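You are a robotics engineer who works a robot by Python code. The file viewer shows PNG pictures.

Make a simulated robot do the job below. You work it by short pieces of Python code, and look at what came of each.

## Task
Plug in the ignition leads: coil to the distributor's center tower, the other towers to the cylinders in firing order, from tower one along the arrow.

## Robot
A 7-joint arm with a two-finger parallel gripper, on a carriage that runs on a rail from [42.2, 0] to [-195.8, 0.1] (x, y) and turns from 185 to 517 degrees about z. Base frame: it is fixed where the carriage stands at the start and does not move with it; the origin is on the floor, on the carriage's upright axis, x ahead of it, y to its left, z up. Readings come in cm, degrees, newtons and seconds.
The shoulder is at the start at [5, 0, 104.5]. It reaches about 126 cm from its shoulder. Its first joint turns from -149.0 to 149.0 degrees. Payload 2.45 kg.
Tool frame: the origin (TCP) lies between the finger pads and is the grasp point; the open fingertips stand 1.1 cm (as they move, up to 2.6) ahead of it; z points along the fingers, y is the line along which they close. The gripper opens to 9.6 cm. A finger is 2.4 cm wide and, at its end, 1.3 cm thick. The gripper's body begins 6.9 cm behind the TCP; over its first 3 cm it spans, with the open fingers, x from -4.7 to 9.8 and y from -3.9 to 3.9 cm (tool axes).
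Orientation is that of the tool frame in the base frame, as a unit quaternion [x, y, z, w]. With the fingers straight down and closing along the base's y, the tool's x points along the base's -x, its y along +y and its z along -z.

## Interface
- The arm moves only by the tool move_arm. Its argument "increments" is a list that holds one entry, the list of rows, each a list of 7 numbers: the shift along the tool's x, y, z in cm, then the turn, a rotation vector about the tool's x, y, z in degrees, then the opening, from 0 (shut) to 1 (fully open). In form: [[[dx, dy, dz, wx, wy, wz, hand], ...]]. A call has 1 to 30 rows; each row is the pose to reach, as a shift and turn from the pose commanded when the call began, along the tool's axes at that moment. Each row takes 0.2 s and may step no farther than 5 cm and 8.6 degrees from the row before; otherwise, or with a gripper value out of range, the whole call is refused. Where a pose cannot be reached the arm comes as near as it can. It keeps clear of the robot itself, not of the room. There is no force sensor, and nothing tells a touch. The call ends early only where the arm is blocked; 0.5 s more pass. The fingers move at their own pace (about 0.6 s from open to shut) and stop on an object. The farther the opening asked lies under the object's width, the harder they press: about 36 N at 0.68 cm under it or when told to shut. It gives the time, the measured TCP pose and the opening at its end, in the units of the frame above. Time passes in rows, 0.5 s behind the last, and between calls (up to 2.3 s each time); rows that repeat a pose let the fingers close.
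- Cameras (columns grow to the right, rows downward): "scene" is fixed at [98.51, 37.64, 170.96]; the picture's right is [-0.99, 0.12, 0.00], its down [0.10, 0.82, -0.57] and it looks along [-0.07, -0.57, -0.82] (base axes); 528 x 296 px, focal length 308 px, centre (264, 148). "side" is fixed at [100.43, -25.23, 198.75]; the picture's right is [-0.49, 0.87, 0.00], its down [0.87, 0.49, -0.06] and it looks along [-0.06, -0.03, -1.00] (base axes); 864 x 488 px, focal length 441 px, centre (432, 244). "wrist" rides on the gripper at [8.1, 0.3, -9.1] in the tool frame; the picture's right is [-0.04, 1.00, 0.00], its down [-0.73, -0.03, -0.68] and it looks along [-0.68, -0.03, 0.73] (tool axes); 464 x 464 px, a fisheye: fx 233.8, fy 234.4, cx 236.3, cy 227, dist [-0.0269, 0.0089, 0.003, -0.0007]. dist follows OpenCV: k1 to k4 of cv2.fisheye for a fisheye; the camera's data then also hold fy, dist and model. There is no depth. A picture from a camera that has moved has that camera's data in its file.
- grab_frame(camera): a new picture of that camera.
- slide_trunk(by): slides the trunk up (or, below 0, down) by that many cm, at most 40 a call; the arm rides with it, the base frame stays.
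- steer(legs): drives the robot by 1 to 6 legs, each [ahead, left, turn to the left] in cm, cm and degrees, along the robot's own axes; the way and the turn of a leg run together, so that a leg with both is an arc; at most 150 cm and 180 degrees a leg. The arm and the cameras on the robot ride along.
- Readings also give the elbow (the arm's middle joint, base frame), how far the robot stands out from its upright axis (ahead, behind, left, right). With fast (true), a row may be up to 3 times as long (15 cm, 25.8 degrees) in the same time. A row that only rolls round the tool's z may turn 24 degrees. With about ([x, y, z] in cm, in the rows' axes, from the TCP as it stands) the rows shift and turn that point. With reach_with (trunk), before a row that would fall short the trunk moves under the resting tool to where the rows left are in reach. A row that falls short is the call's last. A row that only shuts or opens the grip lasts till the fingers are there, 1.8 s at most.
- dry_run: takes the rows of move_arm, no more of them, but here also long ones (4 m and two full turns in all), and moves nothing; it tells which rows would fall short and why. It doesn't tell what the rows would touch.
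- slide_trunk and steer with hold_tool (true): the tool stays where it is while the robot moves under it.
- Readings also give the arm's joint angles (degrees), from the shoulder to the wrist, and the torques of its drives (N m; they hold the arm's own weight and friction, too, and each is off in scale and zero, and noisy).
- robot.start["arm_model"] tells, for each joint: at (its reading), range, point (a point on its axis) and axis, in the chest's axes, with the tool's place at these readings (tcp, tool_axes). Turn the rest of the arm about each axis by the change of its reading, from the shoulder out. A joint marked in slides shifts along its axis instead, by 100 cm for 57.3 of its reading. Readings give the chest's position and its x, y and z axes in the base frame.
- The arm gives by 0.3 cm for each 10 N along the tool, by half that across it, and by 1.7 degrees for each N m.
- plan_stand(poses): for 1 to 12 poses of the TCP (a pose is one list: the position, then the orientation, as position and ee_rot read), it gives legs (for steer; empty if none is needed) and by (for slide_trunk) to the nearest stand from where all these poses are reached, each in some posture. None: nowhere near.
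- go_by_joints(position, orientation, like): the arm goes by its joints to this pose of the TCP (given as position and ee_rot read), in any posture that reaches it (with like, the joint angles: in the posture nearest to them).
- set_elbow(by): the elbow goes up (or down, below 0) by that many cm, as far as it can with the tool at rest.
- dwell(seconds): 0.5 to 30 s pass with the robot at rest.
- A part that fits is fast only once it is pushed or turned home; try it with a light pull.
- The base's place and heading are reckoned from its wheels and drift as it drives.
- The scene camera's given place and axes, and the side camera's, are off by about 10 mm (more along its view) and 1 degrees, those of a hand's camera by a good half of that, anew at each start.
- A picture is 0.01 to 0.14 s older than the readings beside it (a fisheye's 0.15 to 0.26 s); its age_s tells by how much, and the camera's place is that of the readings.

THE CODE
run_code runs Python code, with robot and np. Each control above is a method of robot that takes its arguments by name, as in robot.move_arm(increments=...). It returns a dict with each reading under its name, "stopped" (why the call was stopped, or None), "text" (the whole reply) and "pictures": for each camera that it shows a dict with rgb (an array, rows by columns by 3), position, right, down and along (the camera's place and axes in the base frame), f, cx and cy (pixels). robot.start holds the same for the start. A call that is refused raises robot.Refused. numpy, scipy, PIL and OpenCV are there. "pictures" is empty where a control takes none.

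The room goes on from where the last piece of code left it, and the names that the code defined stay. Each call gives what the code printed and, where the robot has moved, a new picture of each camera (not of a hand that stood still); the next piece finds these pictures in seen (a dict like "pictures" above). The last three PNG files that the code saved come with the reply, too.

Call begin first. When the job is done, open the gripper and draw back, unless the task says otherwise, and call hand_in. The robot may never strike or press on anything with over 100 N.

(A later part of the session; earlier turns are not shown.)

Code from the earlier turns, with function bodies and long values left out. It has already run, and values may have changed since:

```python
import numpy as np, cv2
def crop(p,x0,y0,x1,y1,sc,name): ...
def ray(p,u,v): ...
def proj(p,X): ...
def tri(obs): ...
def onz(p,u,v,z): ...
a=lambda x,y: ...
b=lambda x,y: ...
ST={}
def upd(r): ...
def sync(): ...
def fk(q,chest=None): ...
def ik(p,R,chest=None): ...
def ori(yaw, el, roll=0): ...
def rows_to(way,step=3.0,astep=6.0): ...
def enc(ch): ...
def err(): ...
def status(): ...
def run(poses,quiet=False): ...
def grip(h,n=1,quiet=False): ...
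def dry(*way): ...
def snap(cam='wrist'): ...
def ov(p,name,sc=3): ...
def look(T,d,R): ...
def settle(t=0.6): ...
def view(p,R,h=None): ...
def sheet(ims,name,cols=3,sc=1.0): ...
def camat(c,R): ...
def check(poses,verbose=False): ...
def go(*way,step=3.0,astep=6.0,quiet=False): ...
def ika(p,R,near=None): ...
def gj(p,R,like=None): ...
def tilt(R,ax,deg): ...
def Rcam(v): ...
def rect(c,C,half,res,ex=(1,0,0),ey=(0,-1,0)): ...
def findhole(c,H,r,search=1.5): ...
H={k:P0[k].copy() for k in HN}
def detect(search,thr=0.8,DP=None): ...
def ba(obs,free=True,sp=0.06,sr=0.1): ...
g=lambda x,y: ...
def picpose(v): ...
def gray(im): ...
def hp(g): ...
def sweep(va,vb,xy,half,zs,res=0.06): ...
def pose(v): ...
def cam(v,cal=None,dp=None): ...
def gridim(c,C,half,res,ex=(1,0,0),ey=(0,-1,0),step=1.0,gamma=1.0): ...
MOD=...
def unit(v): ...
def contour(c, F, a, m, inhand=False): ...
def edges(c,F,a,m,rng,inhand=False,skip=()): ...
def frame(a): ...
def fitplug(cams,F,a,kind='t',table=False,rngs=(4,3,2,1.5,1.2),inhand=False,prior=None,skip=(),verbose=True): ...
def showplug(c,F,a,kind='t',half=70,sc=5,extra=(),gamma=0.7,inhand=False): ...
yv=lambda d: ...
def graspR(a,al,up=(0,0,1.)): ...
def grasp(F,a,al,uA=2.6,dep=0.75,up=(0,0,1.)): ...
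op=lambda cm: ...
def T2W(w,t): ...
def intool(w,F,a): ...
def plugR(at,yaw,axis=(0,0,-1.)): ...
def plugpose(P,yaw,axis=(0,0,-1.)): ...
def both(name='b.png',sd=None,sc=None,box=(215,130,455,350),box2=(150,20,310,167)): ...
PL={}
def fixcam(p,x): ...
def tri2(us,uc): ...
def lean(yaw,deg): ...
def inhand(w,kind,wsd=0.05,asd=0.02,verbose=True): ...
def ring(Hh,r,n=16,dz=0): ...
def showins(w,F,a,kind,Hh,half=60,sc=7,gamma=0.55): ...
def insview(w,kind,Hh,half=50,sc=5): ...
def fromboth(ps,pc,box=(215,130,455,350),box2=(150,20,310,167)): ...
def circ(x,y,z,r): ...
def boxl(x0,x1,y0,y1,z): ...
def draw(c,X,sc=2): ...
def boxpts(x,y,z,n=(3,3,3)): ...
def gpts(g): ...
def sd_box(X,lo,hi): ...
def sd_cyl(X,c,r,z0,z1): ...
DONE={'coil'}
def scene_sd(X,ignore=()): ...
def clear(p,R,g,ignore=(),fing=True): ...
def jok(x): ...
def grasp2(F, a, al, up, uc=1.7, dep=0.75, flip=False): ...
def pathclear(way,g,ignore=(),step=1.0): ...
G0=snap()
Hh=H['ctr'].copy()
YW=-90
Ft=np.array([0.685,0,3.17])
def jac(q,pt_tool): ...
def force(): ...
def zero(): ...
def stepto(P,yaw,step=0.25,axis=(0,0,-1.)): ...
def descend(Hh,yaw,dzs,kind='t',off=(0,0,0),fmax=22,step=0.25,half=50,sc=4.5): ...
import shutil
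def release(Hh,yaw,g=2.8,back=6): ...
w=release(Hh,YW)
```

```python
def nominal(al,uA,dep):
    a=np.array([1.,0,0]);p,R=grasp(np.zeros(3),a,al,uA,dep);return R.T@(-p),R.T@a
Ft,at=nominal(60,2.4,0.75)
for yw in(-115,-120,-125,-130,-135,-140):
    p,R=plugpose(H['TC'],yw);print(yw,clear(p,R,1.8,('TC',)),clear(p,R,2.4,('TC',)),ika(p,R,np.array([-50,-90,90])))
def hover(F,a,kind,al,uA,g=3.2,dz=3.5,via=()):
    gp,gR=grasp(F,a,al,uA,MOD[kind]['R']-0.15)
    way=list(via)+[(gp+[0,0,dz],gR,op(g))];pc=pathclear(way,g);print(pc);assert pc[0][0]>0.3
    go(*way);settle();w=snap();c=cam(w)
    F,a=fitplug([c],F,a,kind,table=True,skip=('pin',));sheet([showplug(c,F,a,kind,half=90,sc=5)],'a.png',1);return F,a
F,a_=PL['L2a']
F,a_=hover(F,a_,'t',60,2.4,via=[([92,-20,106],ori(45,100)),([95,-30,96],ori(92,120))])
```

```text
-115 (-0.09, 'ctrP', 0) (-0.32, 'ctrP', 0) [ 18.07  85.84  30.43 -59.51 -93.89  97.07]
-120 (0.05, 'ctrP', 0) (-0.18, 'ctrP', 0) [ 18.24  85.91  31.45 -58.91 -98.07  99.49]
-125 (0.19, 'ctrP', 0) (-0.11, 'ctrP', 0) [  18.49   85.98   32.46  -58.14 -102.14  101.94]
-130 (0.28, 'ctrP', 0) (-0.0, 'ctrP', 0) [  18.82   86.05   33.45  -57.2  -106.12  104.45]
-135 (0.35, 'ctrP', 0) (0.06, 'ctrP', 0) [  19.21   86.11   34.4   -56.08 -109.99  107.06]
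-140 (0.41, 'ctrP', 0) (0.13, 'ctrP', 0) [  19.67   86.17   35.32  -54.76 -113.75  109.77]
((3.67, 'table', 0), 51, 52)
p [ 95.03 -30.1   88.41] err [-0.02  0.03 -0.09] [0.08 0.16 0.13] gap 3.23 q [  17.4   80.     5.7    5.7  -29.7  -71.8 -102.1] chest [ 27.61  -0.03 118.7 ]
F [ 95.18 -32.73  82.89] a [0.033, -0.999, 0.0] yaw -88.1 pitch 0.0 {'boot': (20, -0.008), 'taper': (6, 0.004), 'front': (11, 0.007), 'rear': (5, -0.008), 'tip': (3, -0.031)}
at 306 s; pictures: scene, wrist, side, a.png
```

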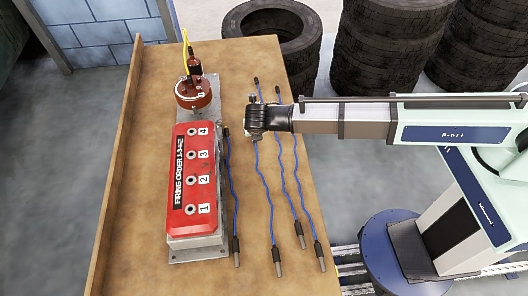

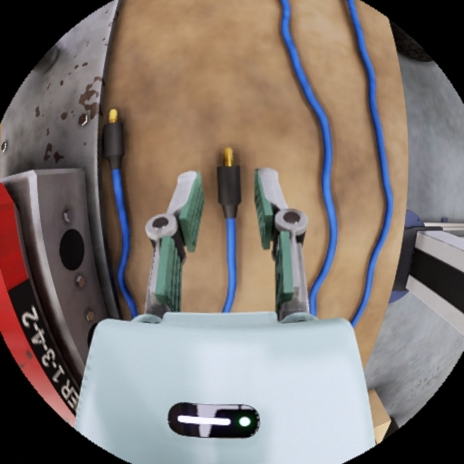

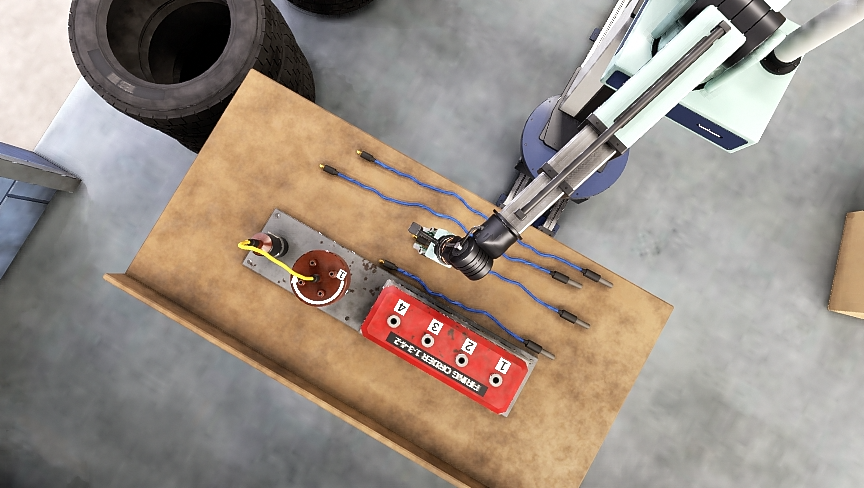

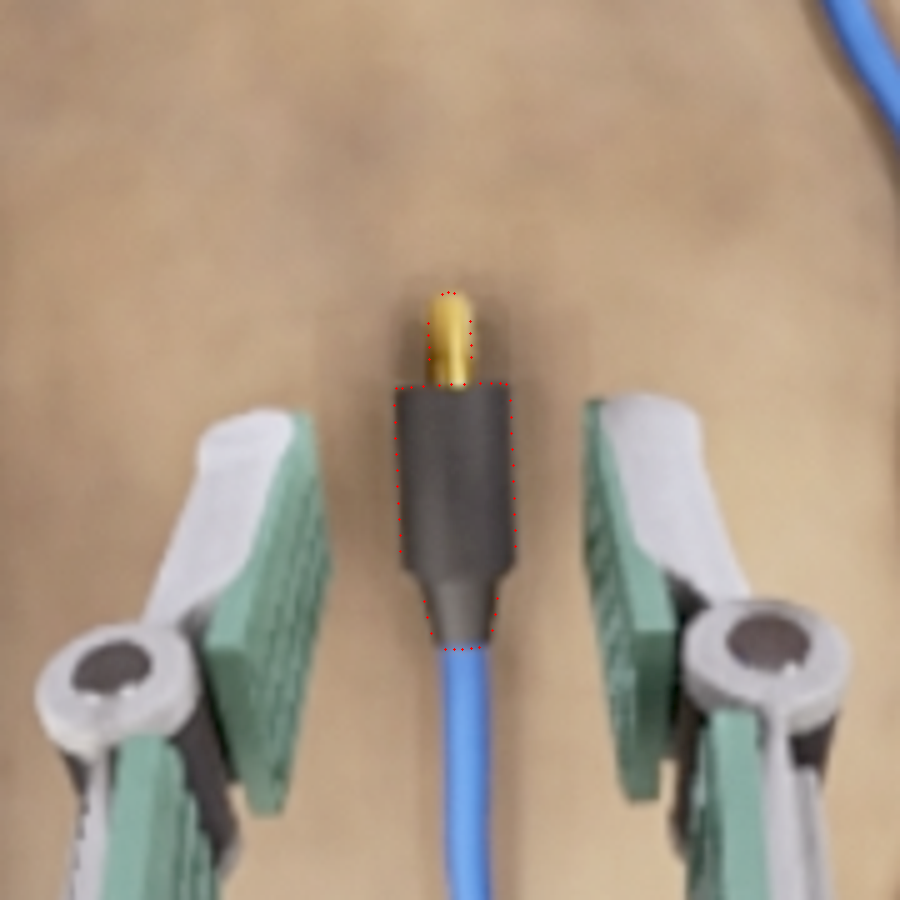

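```python
def pick(F,a,kind,al,uA,lift=4):
    global Ft,at,G0
    gp,gR=grasp(F,a,al,uA,MOD[kind]['R']-0.15);d=2*MOD[kind]['R']
    go((gp+[0,0,1.2],gR),step=1,quiet=True);go((gp,gR),step=0.3,quiet=True);settle();w0=snap()
    F0,a0=fitplug([cam(w0)],F,a,kind,table=True,skip=('pin',))
    grip(op(d+0.3),2,quiet=True);grip(op(d-0.5),2,quiet=True);grip(0,2,quiet=True);settle();G0=snap()
    F1,a1=fitplug([cam(G0)],F0,a0,kind,table=True,skip=('pin',))
    f0,_=intool(w0,F0,a0);f1,at=intool(G0,F1,a1);print('in tool',f0,f1,at,'gap',ST['gap'])
    Ft=(f0+f1)/2;Ft[1]=0;at[1]=0;at=unit(at)
    go((gp+[0,0,lift],gR),step=1,quiet=True);settle();w=snap();F2,a2=inhand(w,kind)
    sheet([showplug(cam(G0),F1,a1,kind,half=80,sc=4.5),showplug(cam(w),T2W(w,Ft),w['pose'][1]@at,kind,half=80,sc=4.5)],'a.png',2)
pick(F,a_,'t',60,2.4)
```

```text
F [ 95.15 -32.82  82.89] a [0.037, -0.999, 0.0] yaw -87.9 pitch 0.0 {'boot': (12, -0.013), 'taper': (6, 0.0), 'front': (8, -0.009), 'rear': (5, -0.006), 'tip': (3, 0.0)}
F [ 95.09 -32.83  82.89] a [0.024, -1.0, 0.0] yaw -88.6 pitch 0.0 {'boot': (20, -0.009), 'taper': (6, -0.003), 'front': (8, -0.009), 'rear': (5, -0.006), 'tip': (3, 0.0)}
in tool [ 1.27 -0.03  3.2 ] [1.28 0.04 3.2 ] [0.87 0.01 0.5 ] gap 1.81
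F [ 95.24 -32.76  86.79] a [0.035, -0.999, 0.002] yaw -88.0 pitch 0.1 {'boot': (20, -0.019), 'taper': (6, -0.006), 'front': (11, -0.006), 'rear': (5, 0.0), 'tip': (3, 0.006)}
in tool [ 1.23 -0.    3.29] [0.868, 0.001, 0.496] was [1.28 0.   3.2 ] [0.867, 0.0, 0.499]
at 314 s; pictures: scene, wrist, side, a.png
```

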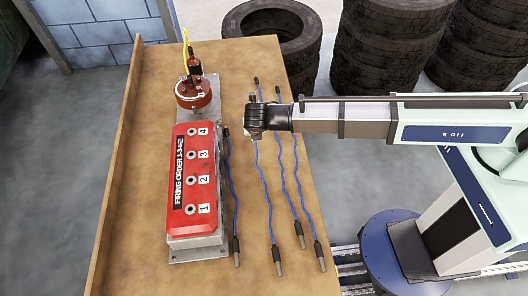

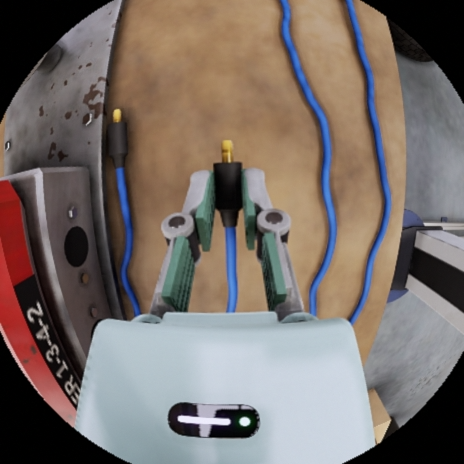

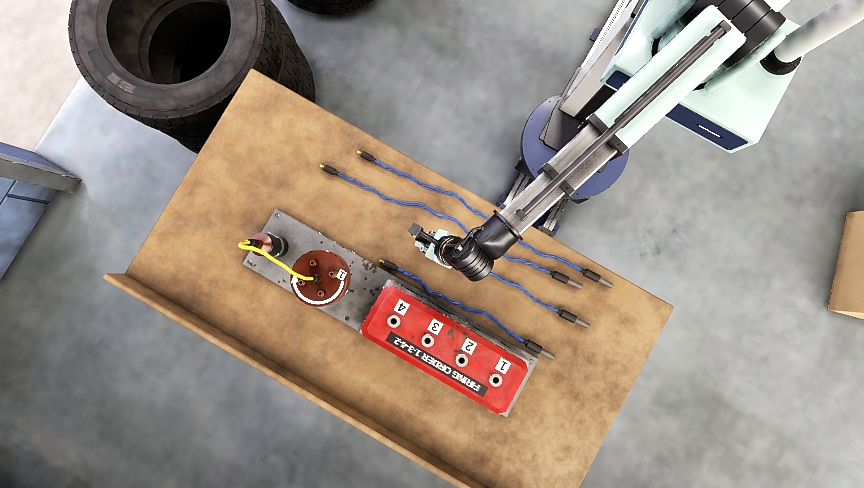

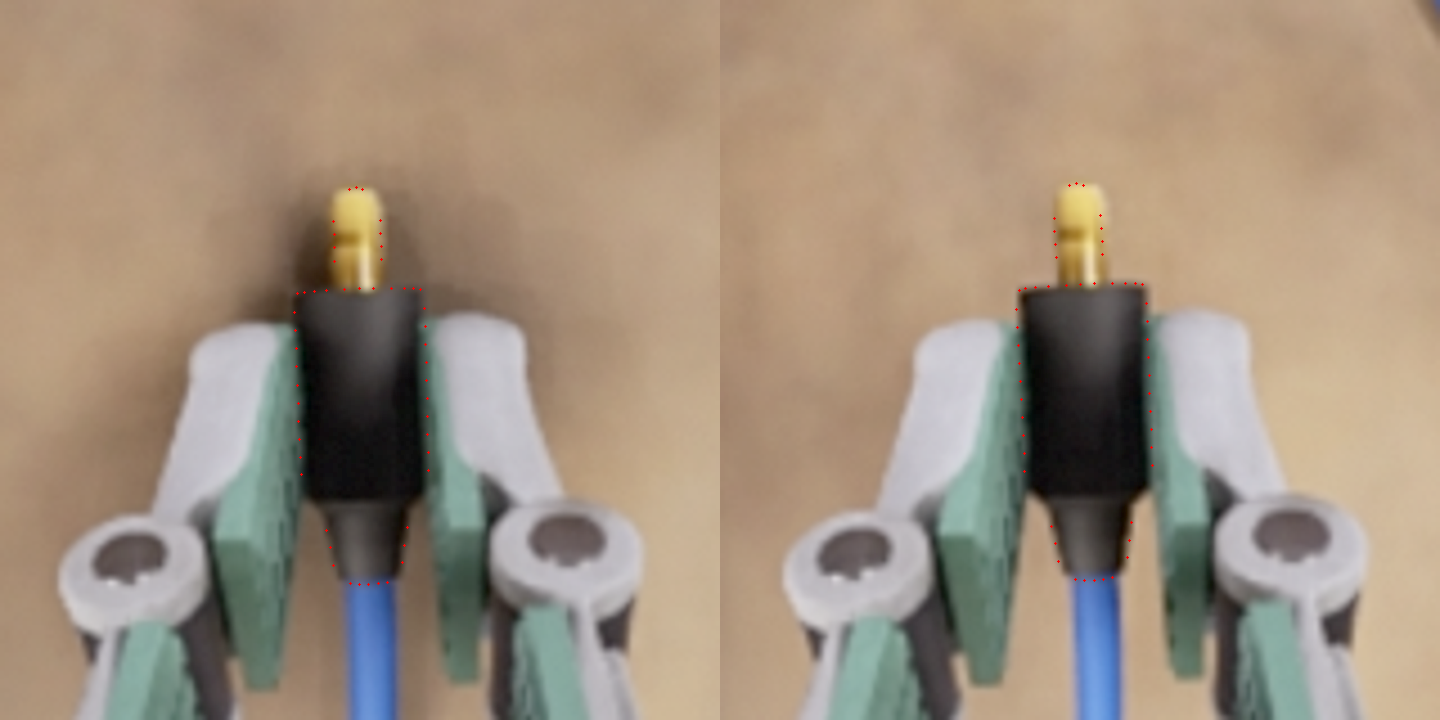

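```python
Ft=np.array([1.265,0,3.23])
def FR(P,R): return np.asarray(P,float)-R@Ft,R
way=[FR([96,-28,100],ori(92,115)),FR([97,-20,115],ori(80,90)),FR([97,-15,126],ori(50,60)),plugpose([97,-15,128],0),plugpose([97,-15,128],-60)]
print(pathclear(way,1.8))
go(*way,step=2,astep=4);settle(6)
both('b.png',box=(200,60,640,420),box2=(130,0,370,296))
```

```text
((5.04, 'table', 0), 0, 75)
p [ 95.89 -13.16 130.57] err [-0.03 -0.04 -0.14] [0.17 0.24 0.29] gap 1.81 q [ -3.2 113.    3.6   3.6 -51.4 -80.4  56.3] chest [ 27.63  -0.02 118.7 ]
at 334 s; pictures: scene, wrist, side, b.png
```

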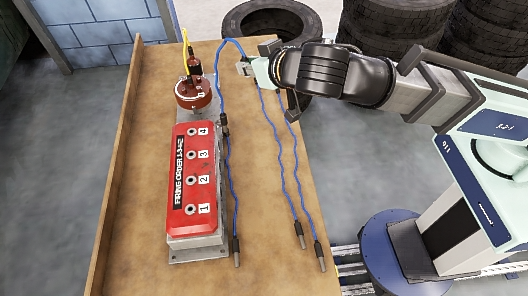

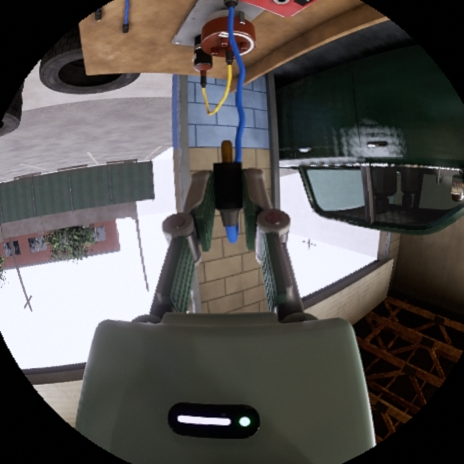

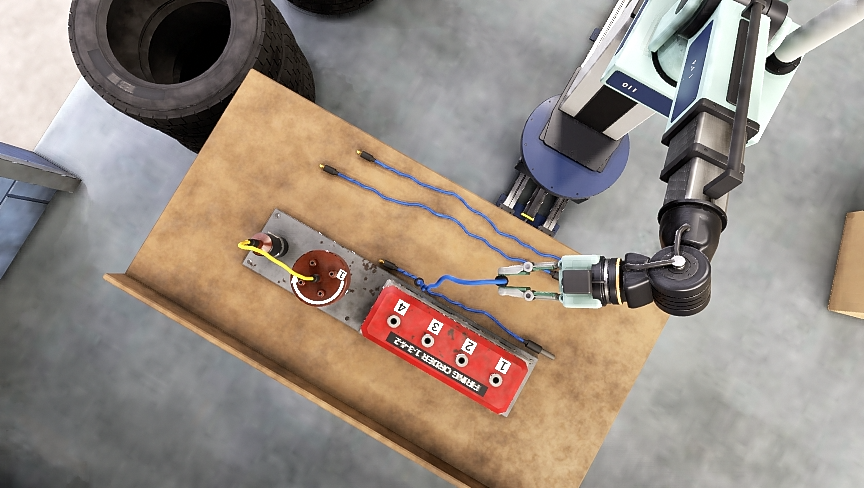

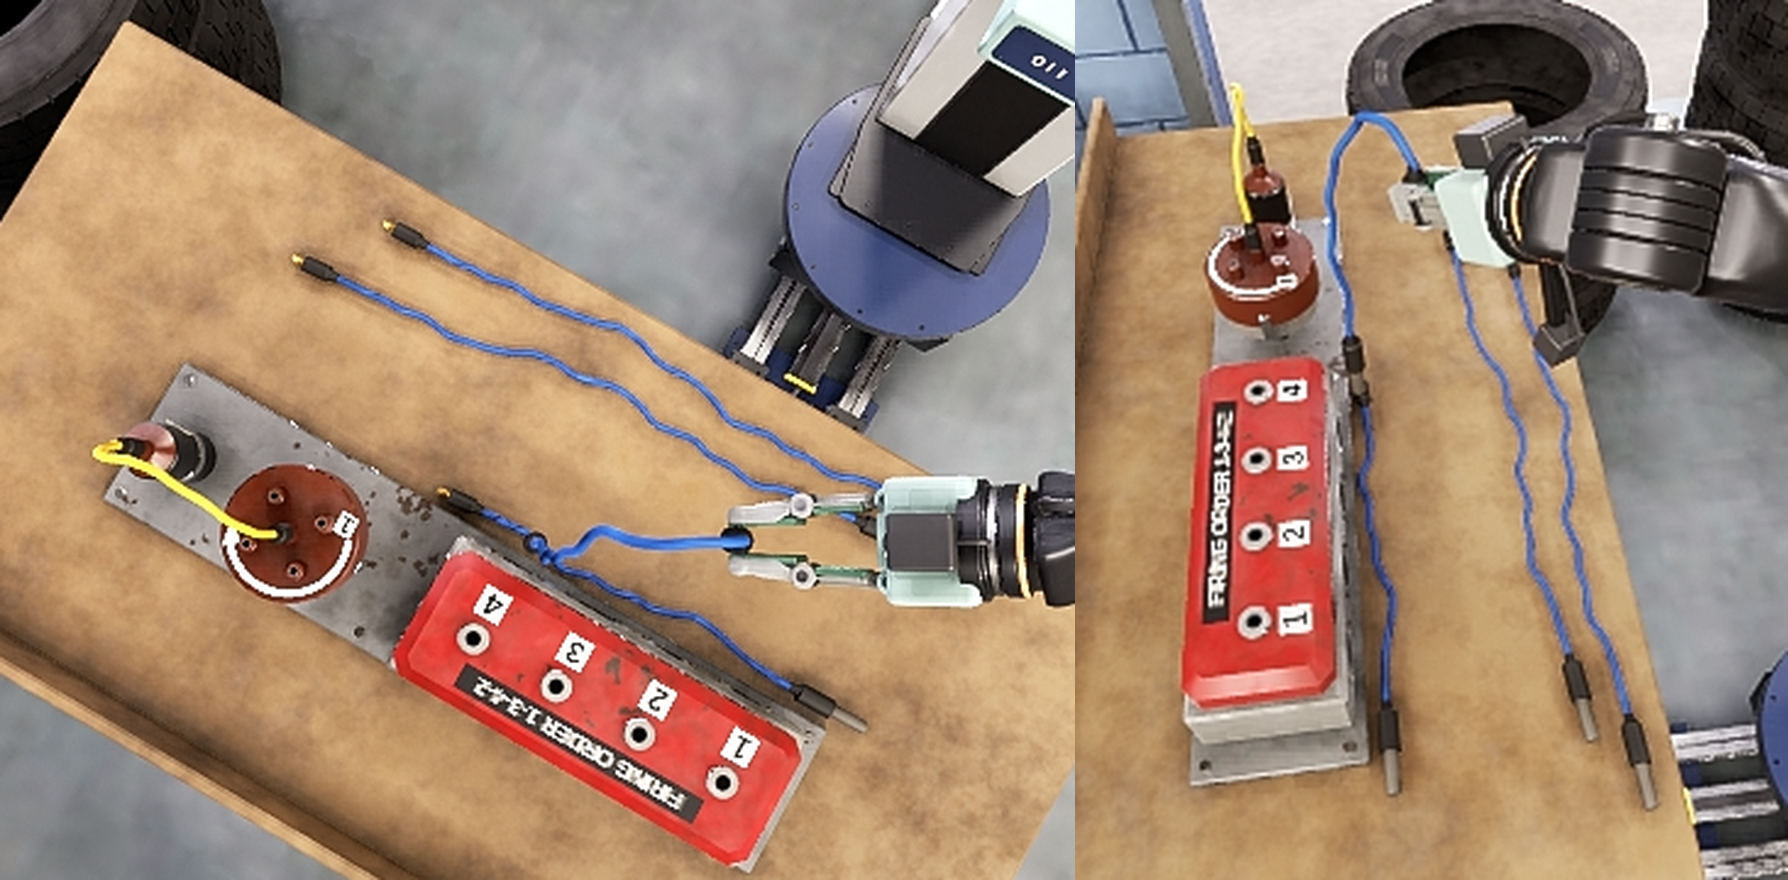

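```python
BX=dict(box=(200,60,640,420),box2=(130,0,370,296))
tail,e=fromboth((535,545),(1354,357),**BX);print(tail,e,tail-[97,-15,128])
go(plugpose([95,-14,128],-90),step=2,astep=3,quiet=True);settle(4)
go(plugpose([95,-14,111],-90),step=1,quiet=True);settle(2)
both('b.png',**BX)
```

```text
[104.43 -26.33 100.2 ] [0.16, 0.16] [  7.43 -11.33 -27.8 ]
at 347 s; pictures: scene, wrist, side, b.png
```

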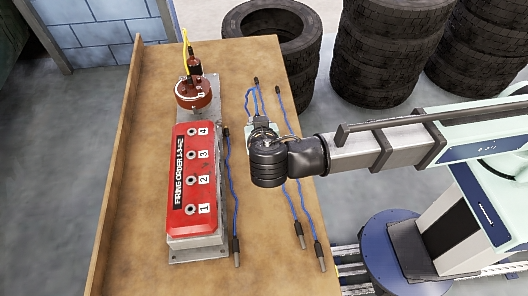

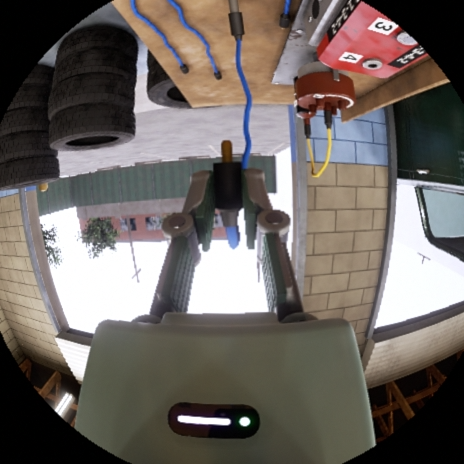

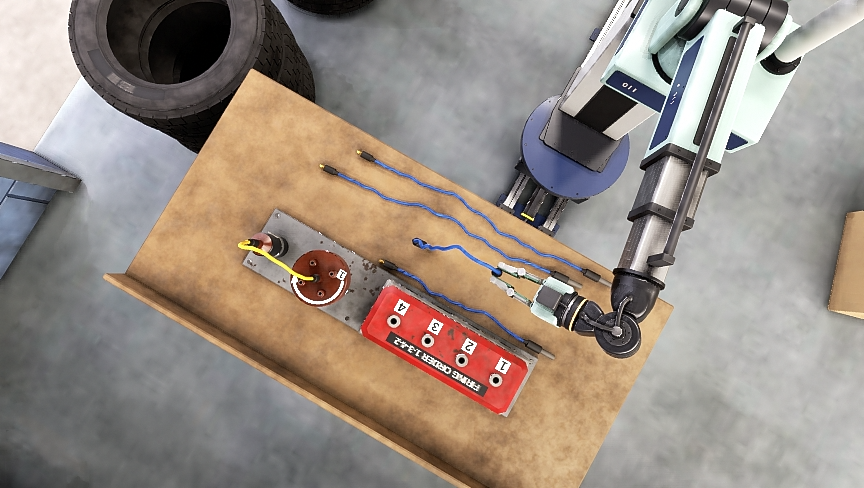

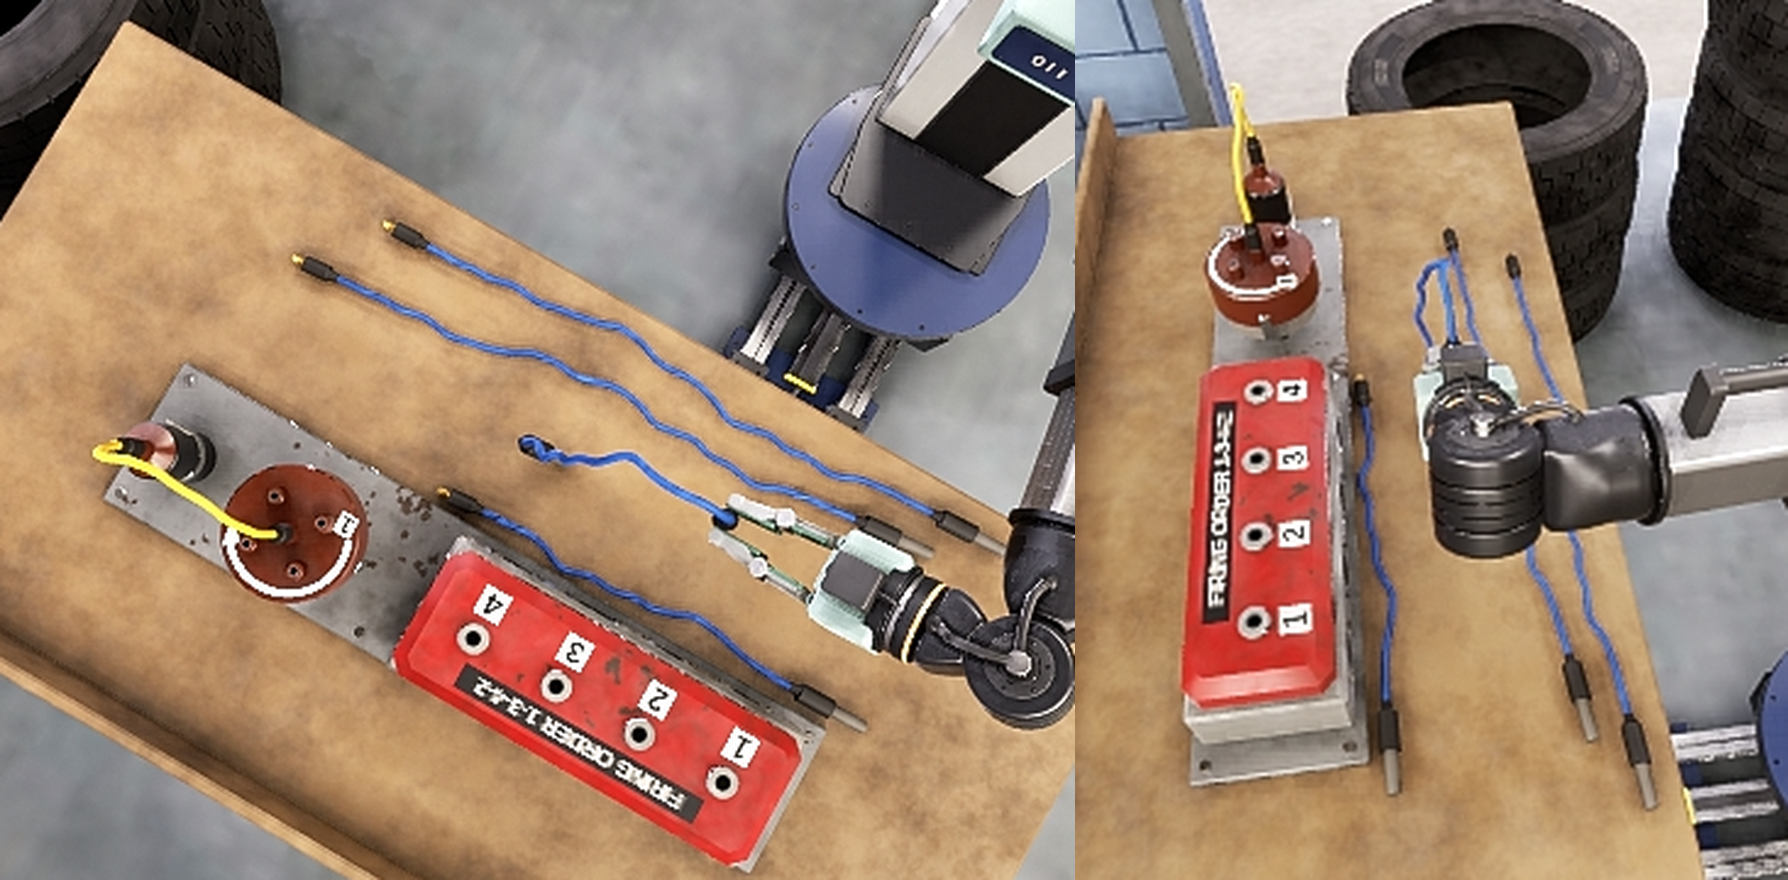

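```python
go(plugpose([95,-13,118],-90),plugpose([95,-7,118],-90),step=1.2,quiet=True);settle(2)
go(plugpose([95,-7,112],-90),step=1,quiet=True)
YW=-129;Hh=H['TC'].copy()
way=[plugpose([104,-12,107],-90),plugpose([114,-24,105],-95),plugpose([120,-37,104],-110),plugpose([121,-45,103],-125)]
print(pathclear(way,1.8));go(*way,step=1.5,astep=3);settle(2)
both('b.png',**BX)
```

```text
((4.3, 'ctrP', 0), 51, 52)
p [122.17 -43.15 105.69] err [-0.07  0.07 -0.02] [ 0.08 -0.09  0.04] gap 1.81 q [  15.5   88.8   16.7   16.7  -58.2 -106.2  101.1] chest [ 27.62  -0.03 118.7 ]
at 365 s; pictures: scene, wrist, side, b.png
```

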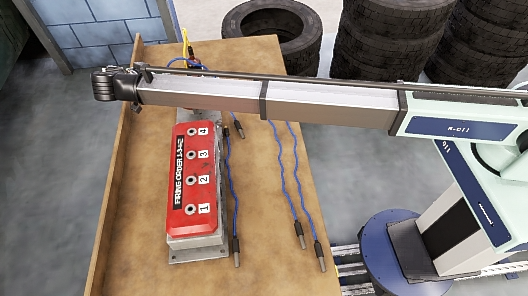

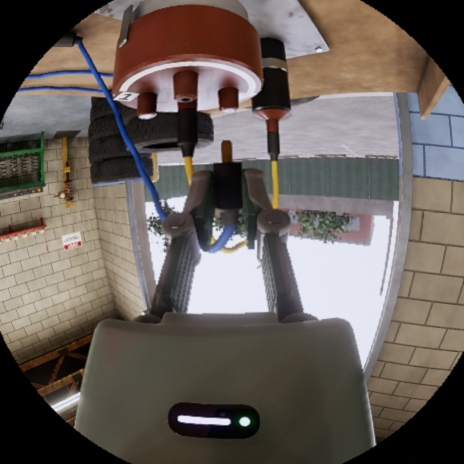

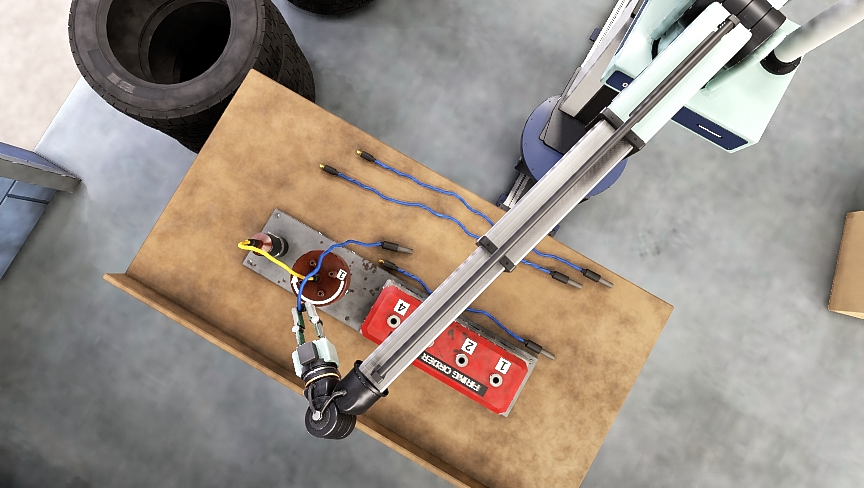

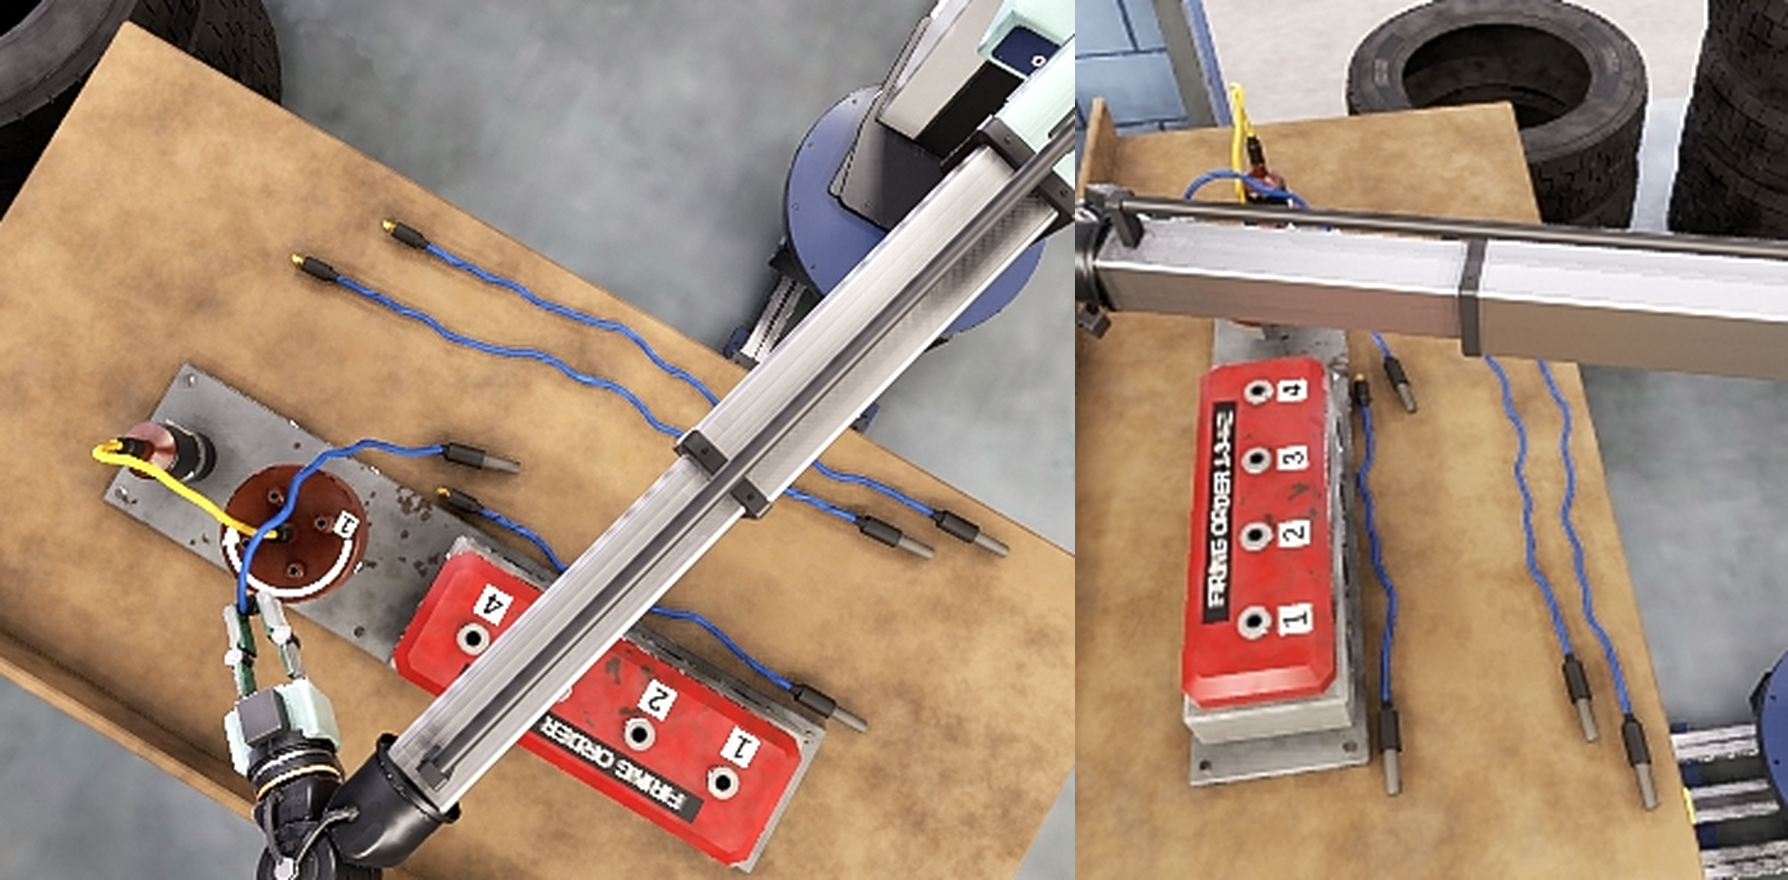

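```python
way=[plugpose(Hh+[1,1.2,3.5],YW),plugpose(Hh+[0,0,2.3],YW)]
print(pathclear(way,1.8));go(*way,step=0.7,astep=2);settle(1.5);w=snap()
F,a_=inhand(w,'t');print('tip',F+1.5*a_-Hh)
sheet([showins(w,F,a_,'t',Hh,half=75,sc=6)],'a.png',1);both('b.png')
```

```text
((0.49, 'ctrP', 0), 6, 7)
p [119.21 -47.8  102.99] err [ 0.07  0.12 -0.03] [0.05 0.06 0.01] gap 1.81 q [  18.7   87.3   16.6   16.6  -57.7 -106.2  102.8] chest [ 27.62  -0.03 118.7 ]
F [117.82 -49.6  100.25] a [0.008, 0.017, -1.0] yaw 63.6 pitch -88.9 {'boot': (19, -0.006), 'taper': (6, -0.003), 'front': (11, -0.006), 'rear': (5, -0.006), 'tip': (3, -0.006)}
in tool [ 1.23 -0.01  3.29] [0.875, -0.003, 0.484] was [1.26 0.   3.23] [0.867, 0.0, 0.499]
tip [0.06 0.03 0.74]
at 368 s; pictures: scene, wrist, side, a.png, b.png
```

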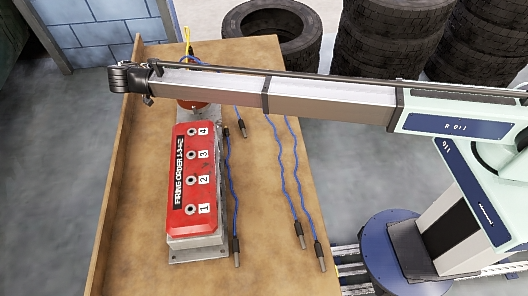

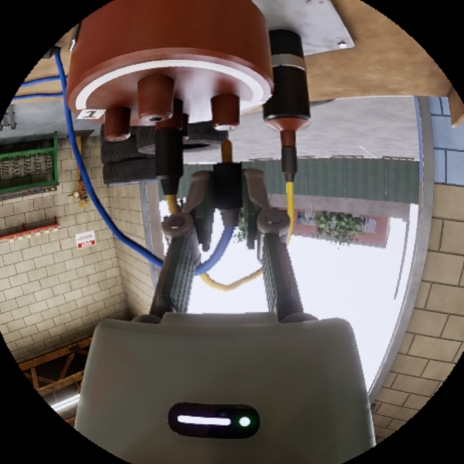

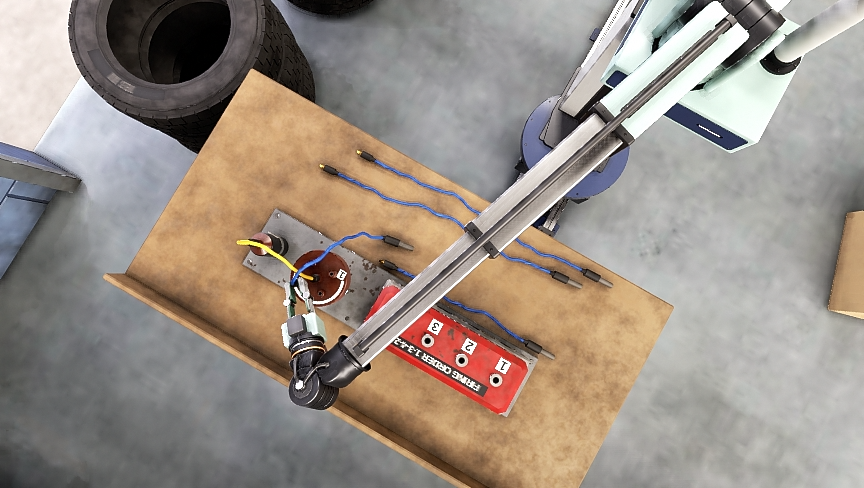

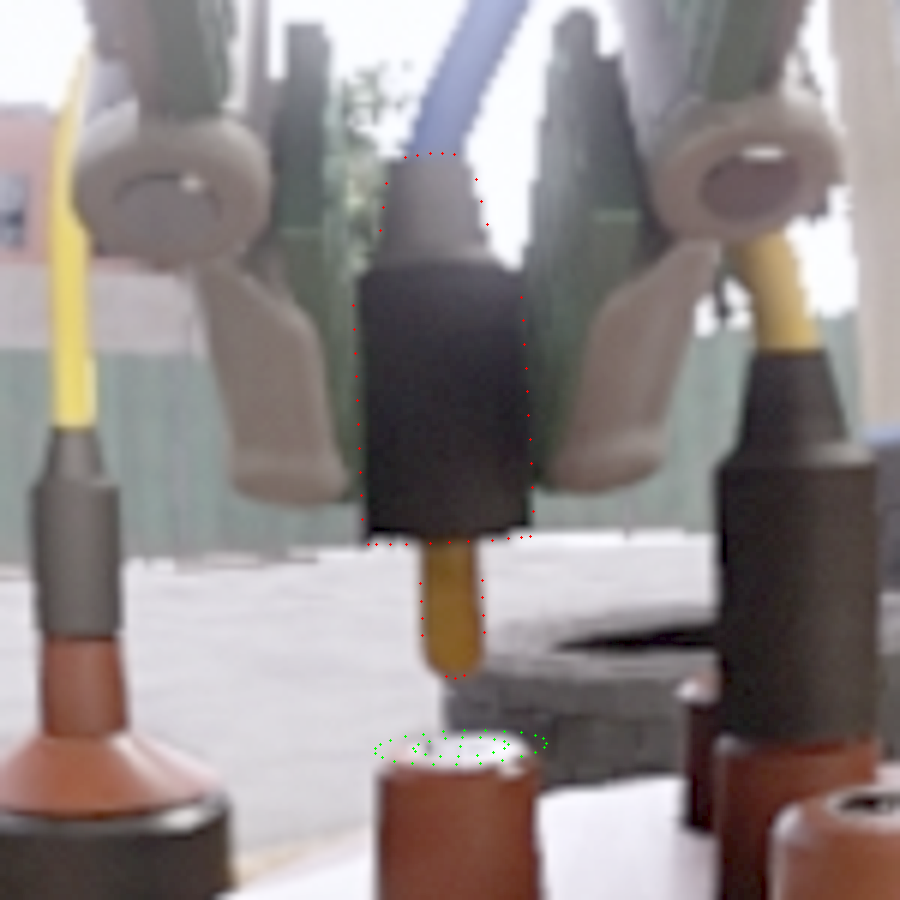

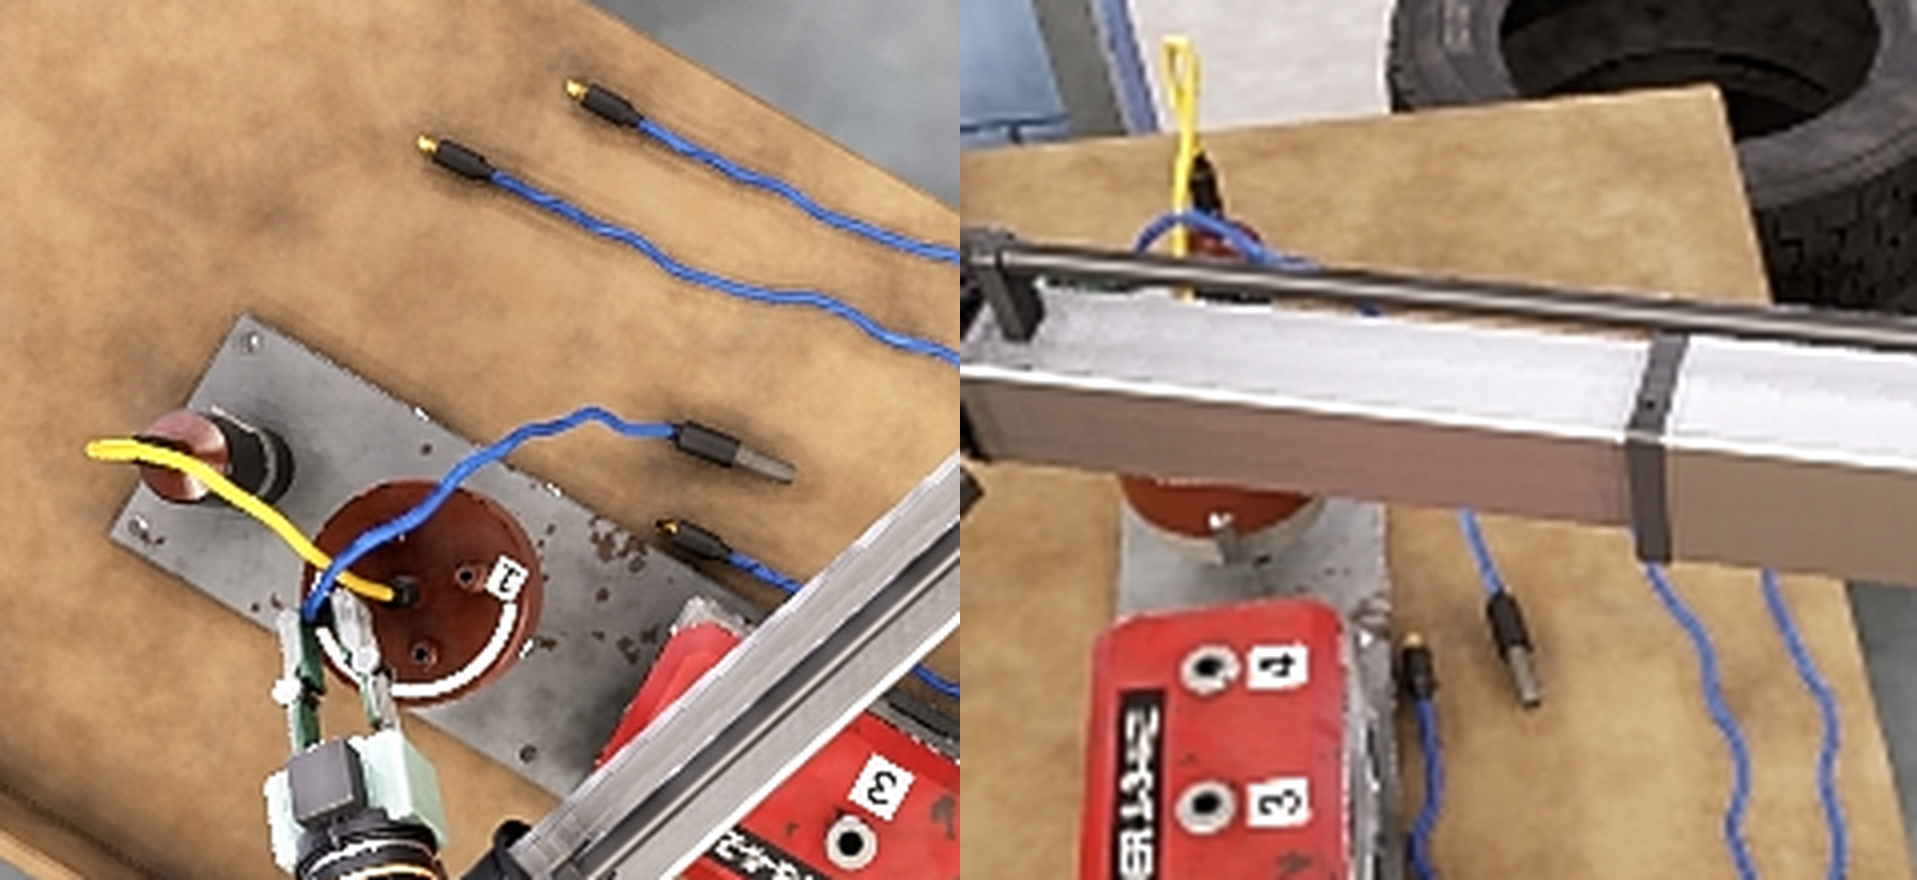

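```python
Ft=np.array([1.25,0,3.25]);at=unit([0.87,0,0.493])
go(plugpose(Hh+[0,0,1.8],YW),step=0.3,quiet=True);settle();zero()
w=descend(Hh,YW,(1.3,0.9,0.5,0.2),fmax=14);shutil.copy('a.png','b.png')
if np.linalg.norm(w['frc'])<14: w=descend(Hh,YW,(-0.1,-0.35,-0.6,-0.85),fmax=24,step=0.15)
```

```text
cmd [117.77 -49.6   99.32] F-cmd [ 0.09  0.09 -0.13] force on tool [-0.  -0.   0.3] rot [-0.19 -0.15 -0.11] gap 1.81
cmd [117.77 -49.6   98.92] F-cmd [-0.03 -0.01  0.01] force on tool [-0.4 -1.6  3.2] rot [-0.38 -0.13 -0.17] gap 1.81
cmd [117.77 -49.6   98.52] F-cmd [0.03 0.01 0.09] force on tool [-0.3 -2.1  3.8] rot [-0.38 -0.13 -0.17] gap 1.81
cmd [117.77 -49.6   98.22] F-cmd [0.01 0.05 0.3 ] force on tool [ 0.2 -2.2  7.3] rot [-0.56 -0.11 -0.23] gap 1.81
cmd [117.77 -49.6   97.92] F-cmd [0.06 0.02 0.41] force on tool [ 0.3 -2.4 10.6] rot [-0.81 -0.05 -0.11] gap 1.81
cmd [117.77 -49.6   97.67] F-cmd [ 0.06 -0.04  0.33] force on tool [ 0.3 -3.1  8.1] rot [-0.81 -0.05 -0.11] gap 1.81
cmd [117.77 -49.6   97.42] F-cmd [ 0.05 -0.03  0.57] force on tool [ 0.8 -3.7 11.8] rot [-0.92 -0.04 -0.01] gap 1.81
cmd [117.77 -49.6   97.17] F-cmd [ 0.06 -0.01  0.85] force on tool [ 1.5 -3.9 17.8] rot [-1.06  0.11 -0.15] gap 1.81
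at 380 s; pictures: scene, wrist, side, b.png, a.png
```

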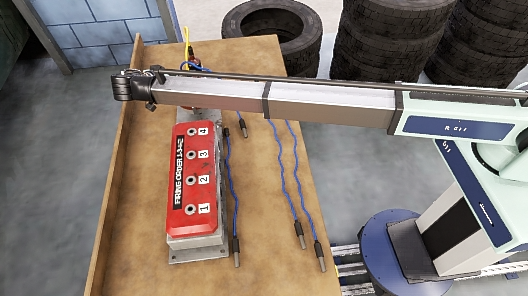

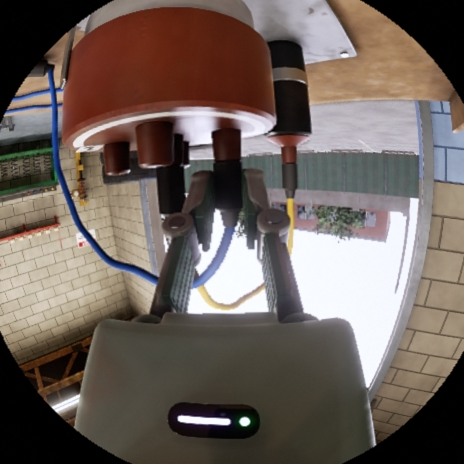

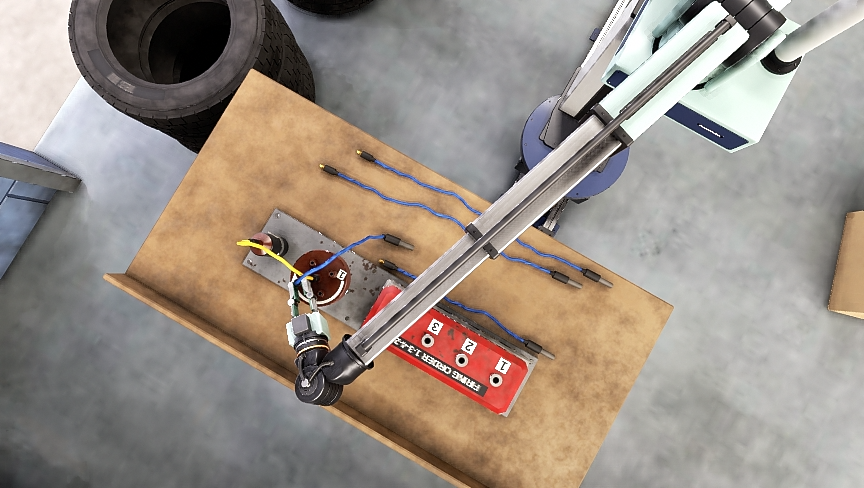

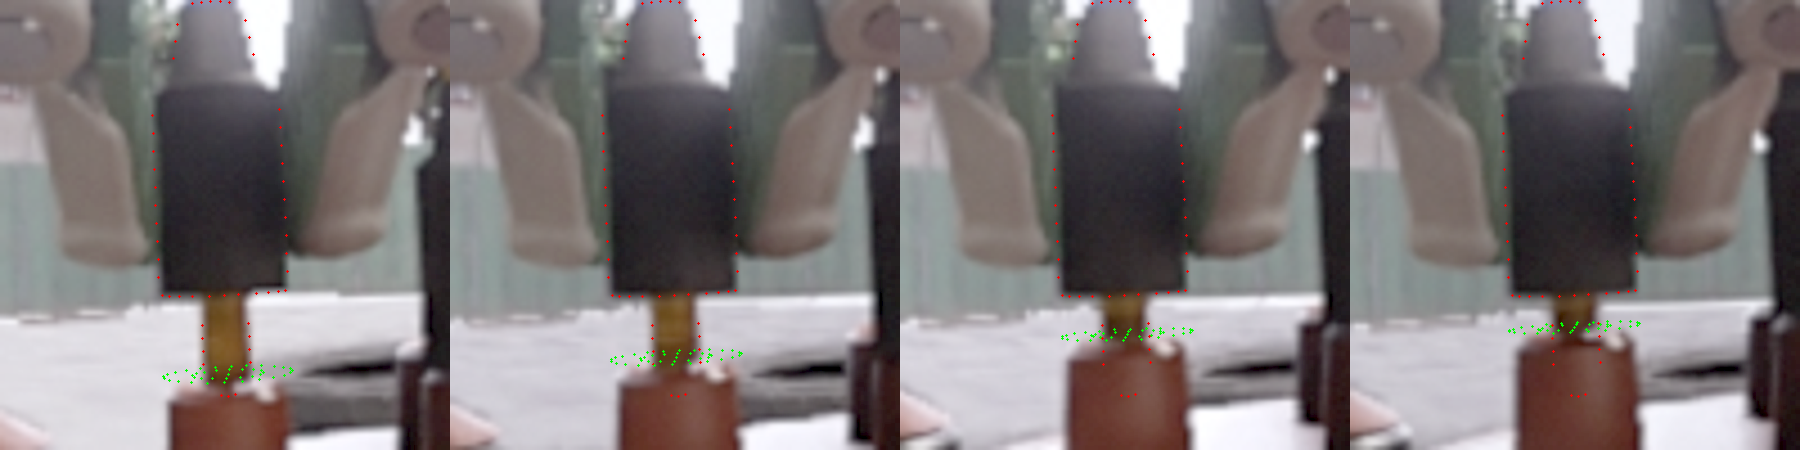

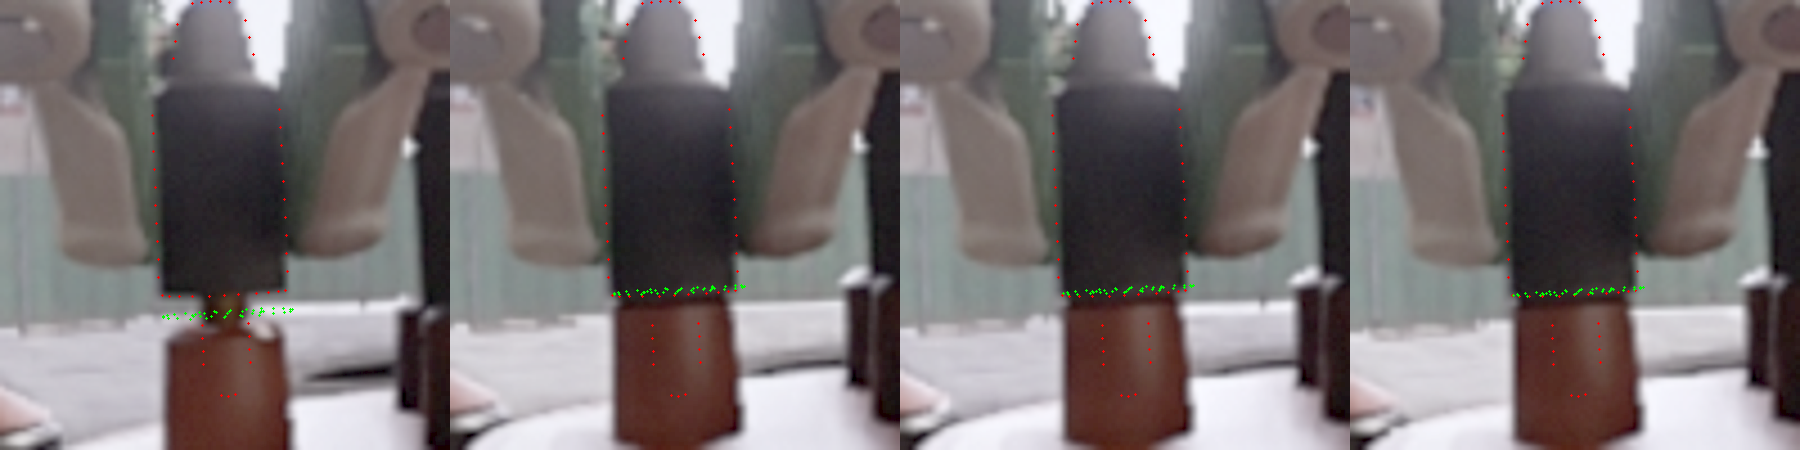

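```python
w=descend(Hh,YW,(-0.1,0.3),step=0.2)
assert w['F'][2]-Hh[2]<0.12
def check(poses,verbose=False):
    near=ST['q'][4:];ok=True
    for i,(p,R,h) in enumerate(poses):
        x=ika(p,R,near)
        bad=not(38<x[1]<138 and 0.3<x[2]<33.85 and abs(x[3])<163 and abs(x[4])<114.5 and abs(x[5])<171) or np.abs(x[3:]-near).max()>45
        if bad: ok=False
        if bad or verbose: print(i,p,x,'BAD' if bad else '')
        near=x[3:]
    return ok
w=release(Hh,YW,2.3,2.6);DONE.add('TC')
way=[(ST['cp']+[0,2.5,1.5],None),(ST['cp']+[-1,8,6],ori(-110,40)),([112,-22,114],ori(-80,60))]
print(pathclear(way,2.3));go(*way,step=1.2,astep=4)
crop(w['rgb'][::-1,::-1],100,130,370,464,2.5,'b.png');both('c.png')
```

```text
cmd [117.77 -49.6   97.92] F-cmd [-0.01  0.01  0.06] force on tool [-0.1 -2.1  2.9] rot [-0.18 -0.03 -0.04] gap 1.81
cmd [117.77 -49.6   98.32] F-cmd [ 0.04 -0.07 -0.33] force on tool [-1.1 -3.  -6. ] rot [ 0.11 -0.18 -0.14] gap 1.81
((1.51, 'ctrP', 0), 0, 30)
p [111.97 -21.97 114.04] err [-0.03  0.03  0.04] [-0.28 -0.01  0.08] gap 2.24 q [  8.2 100.1   9.6   9.6 -28.6 -89.7  69.2] chest [ 27.64   0.03 118.64]
at 391 s; pictures: scene, wrist, side, a.png, b.png, c.png
```

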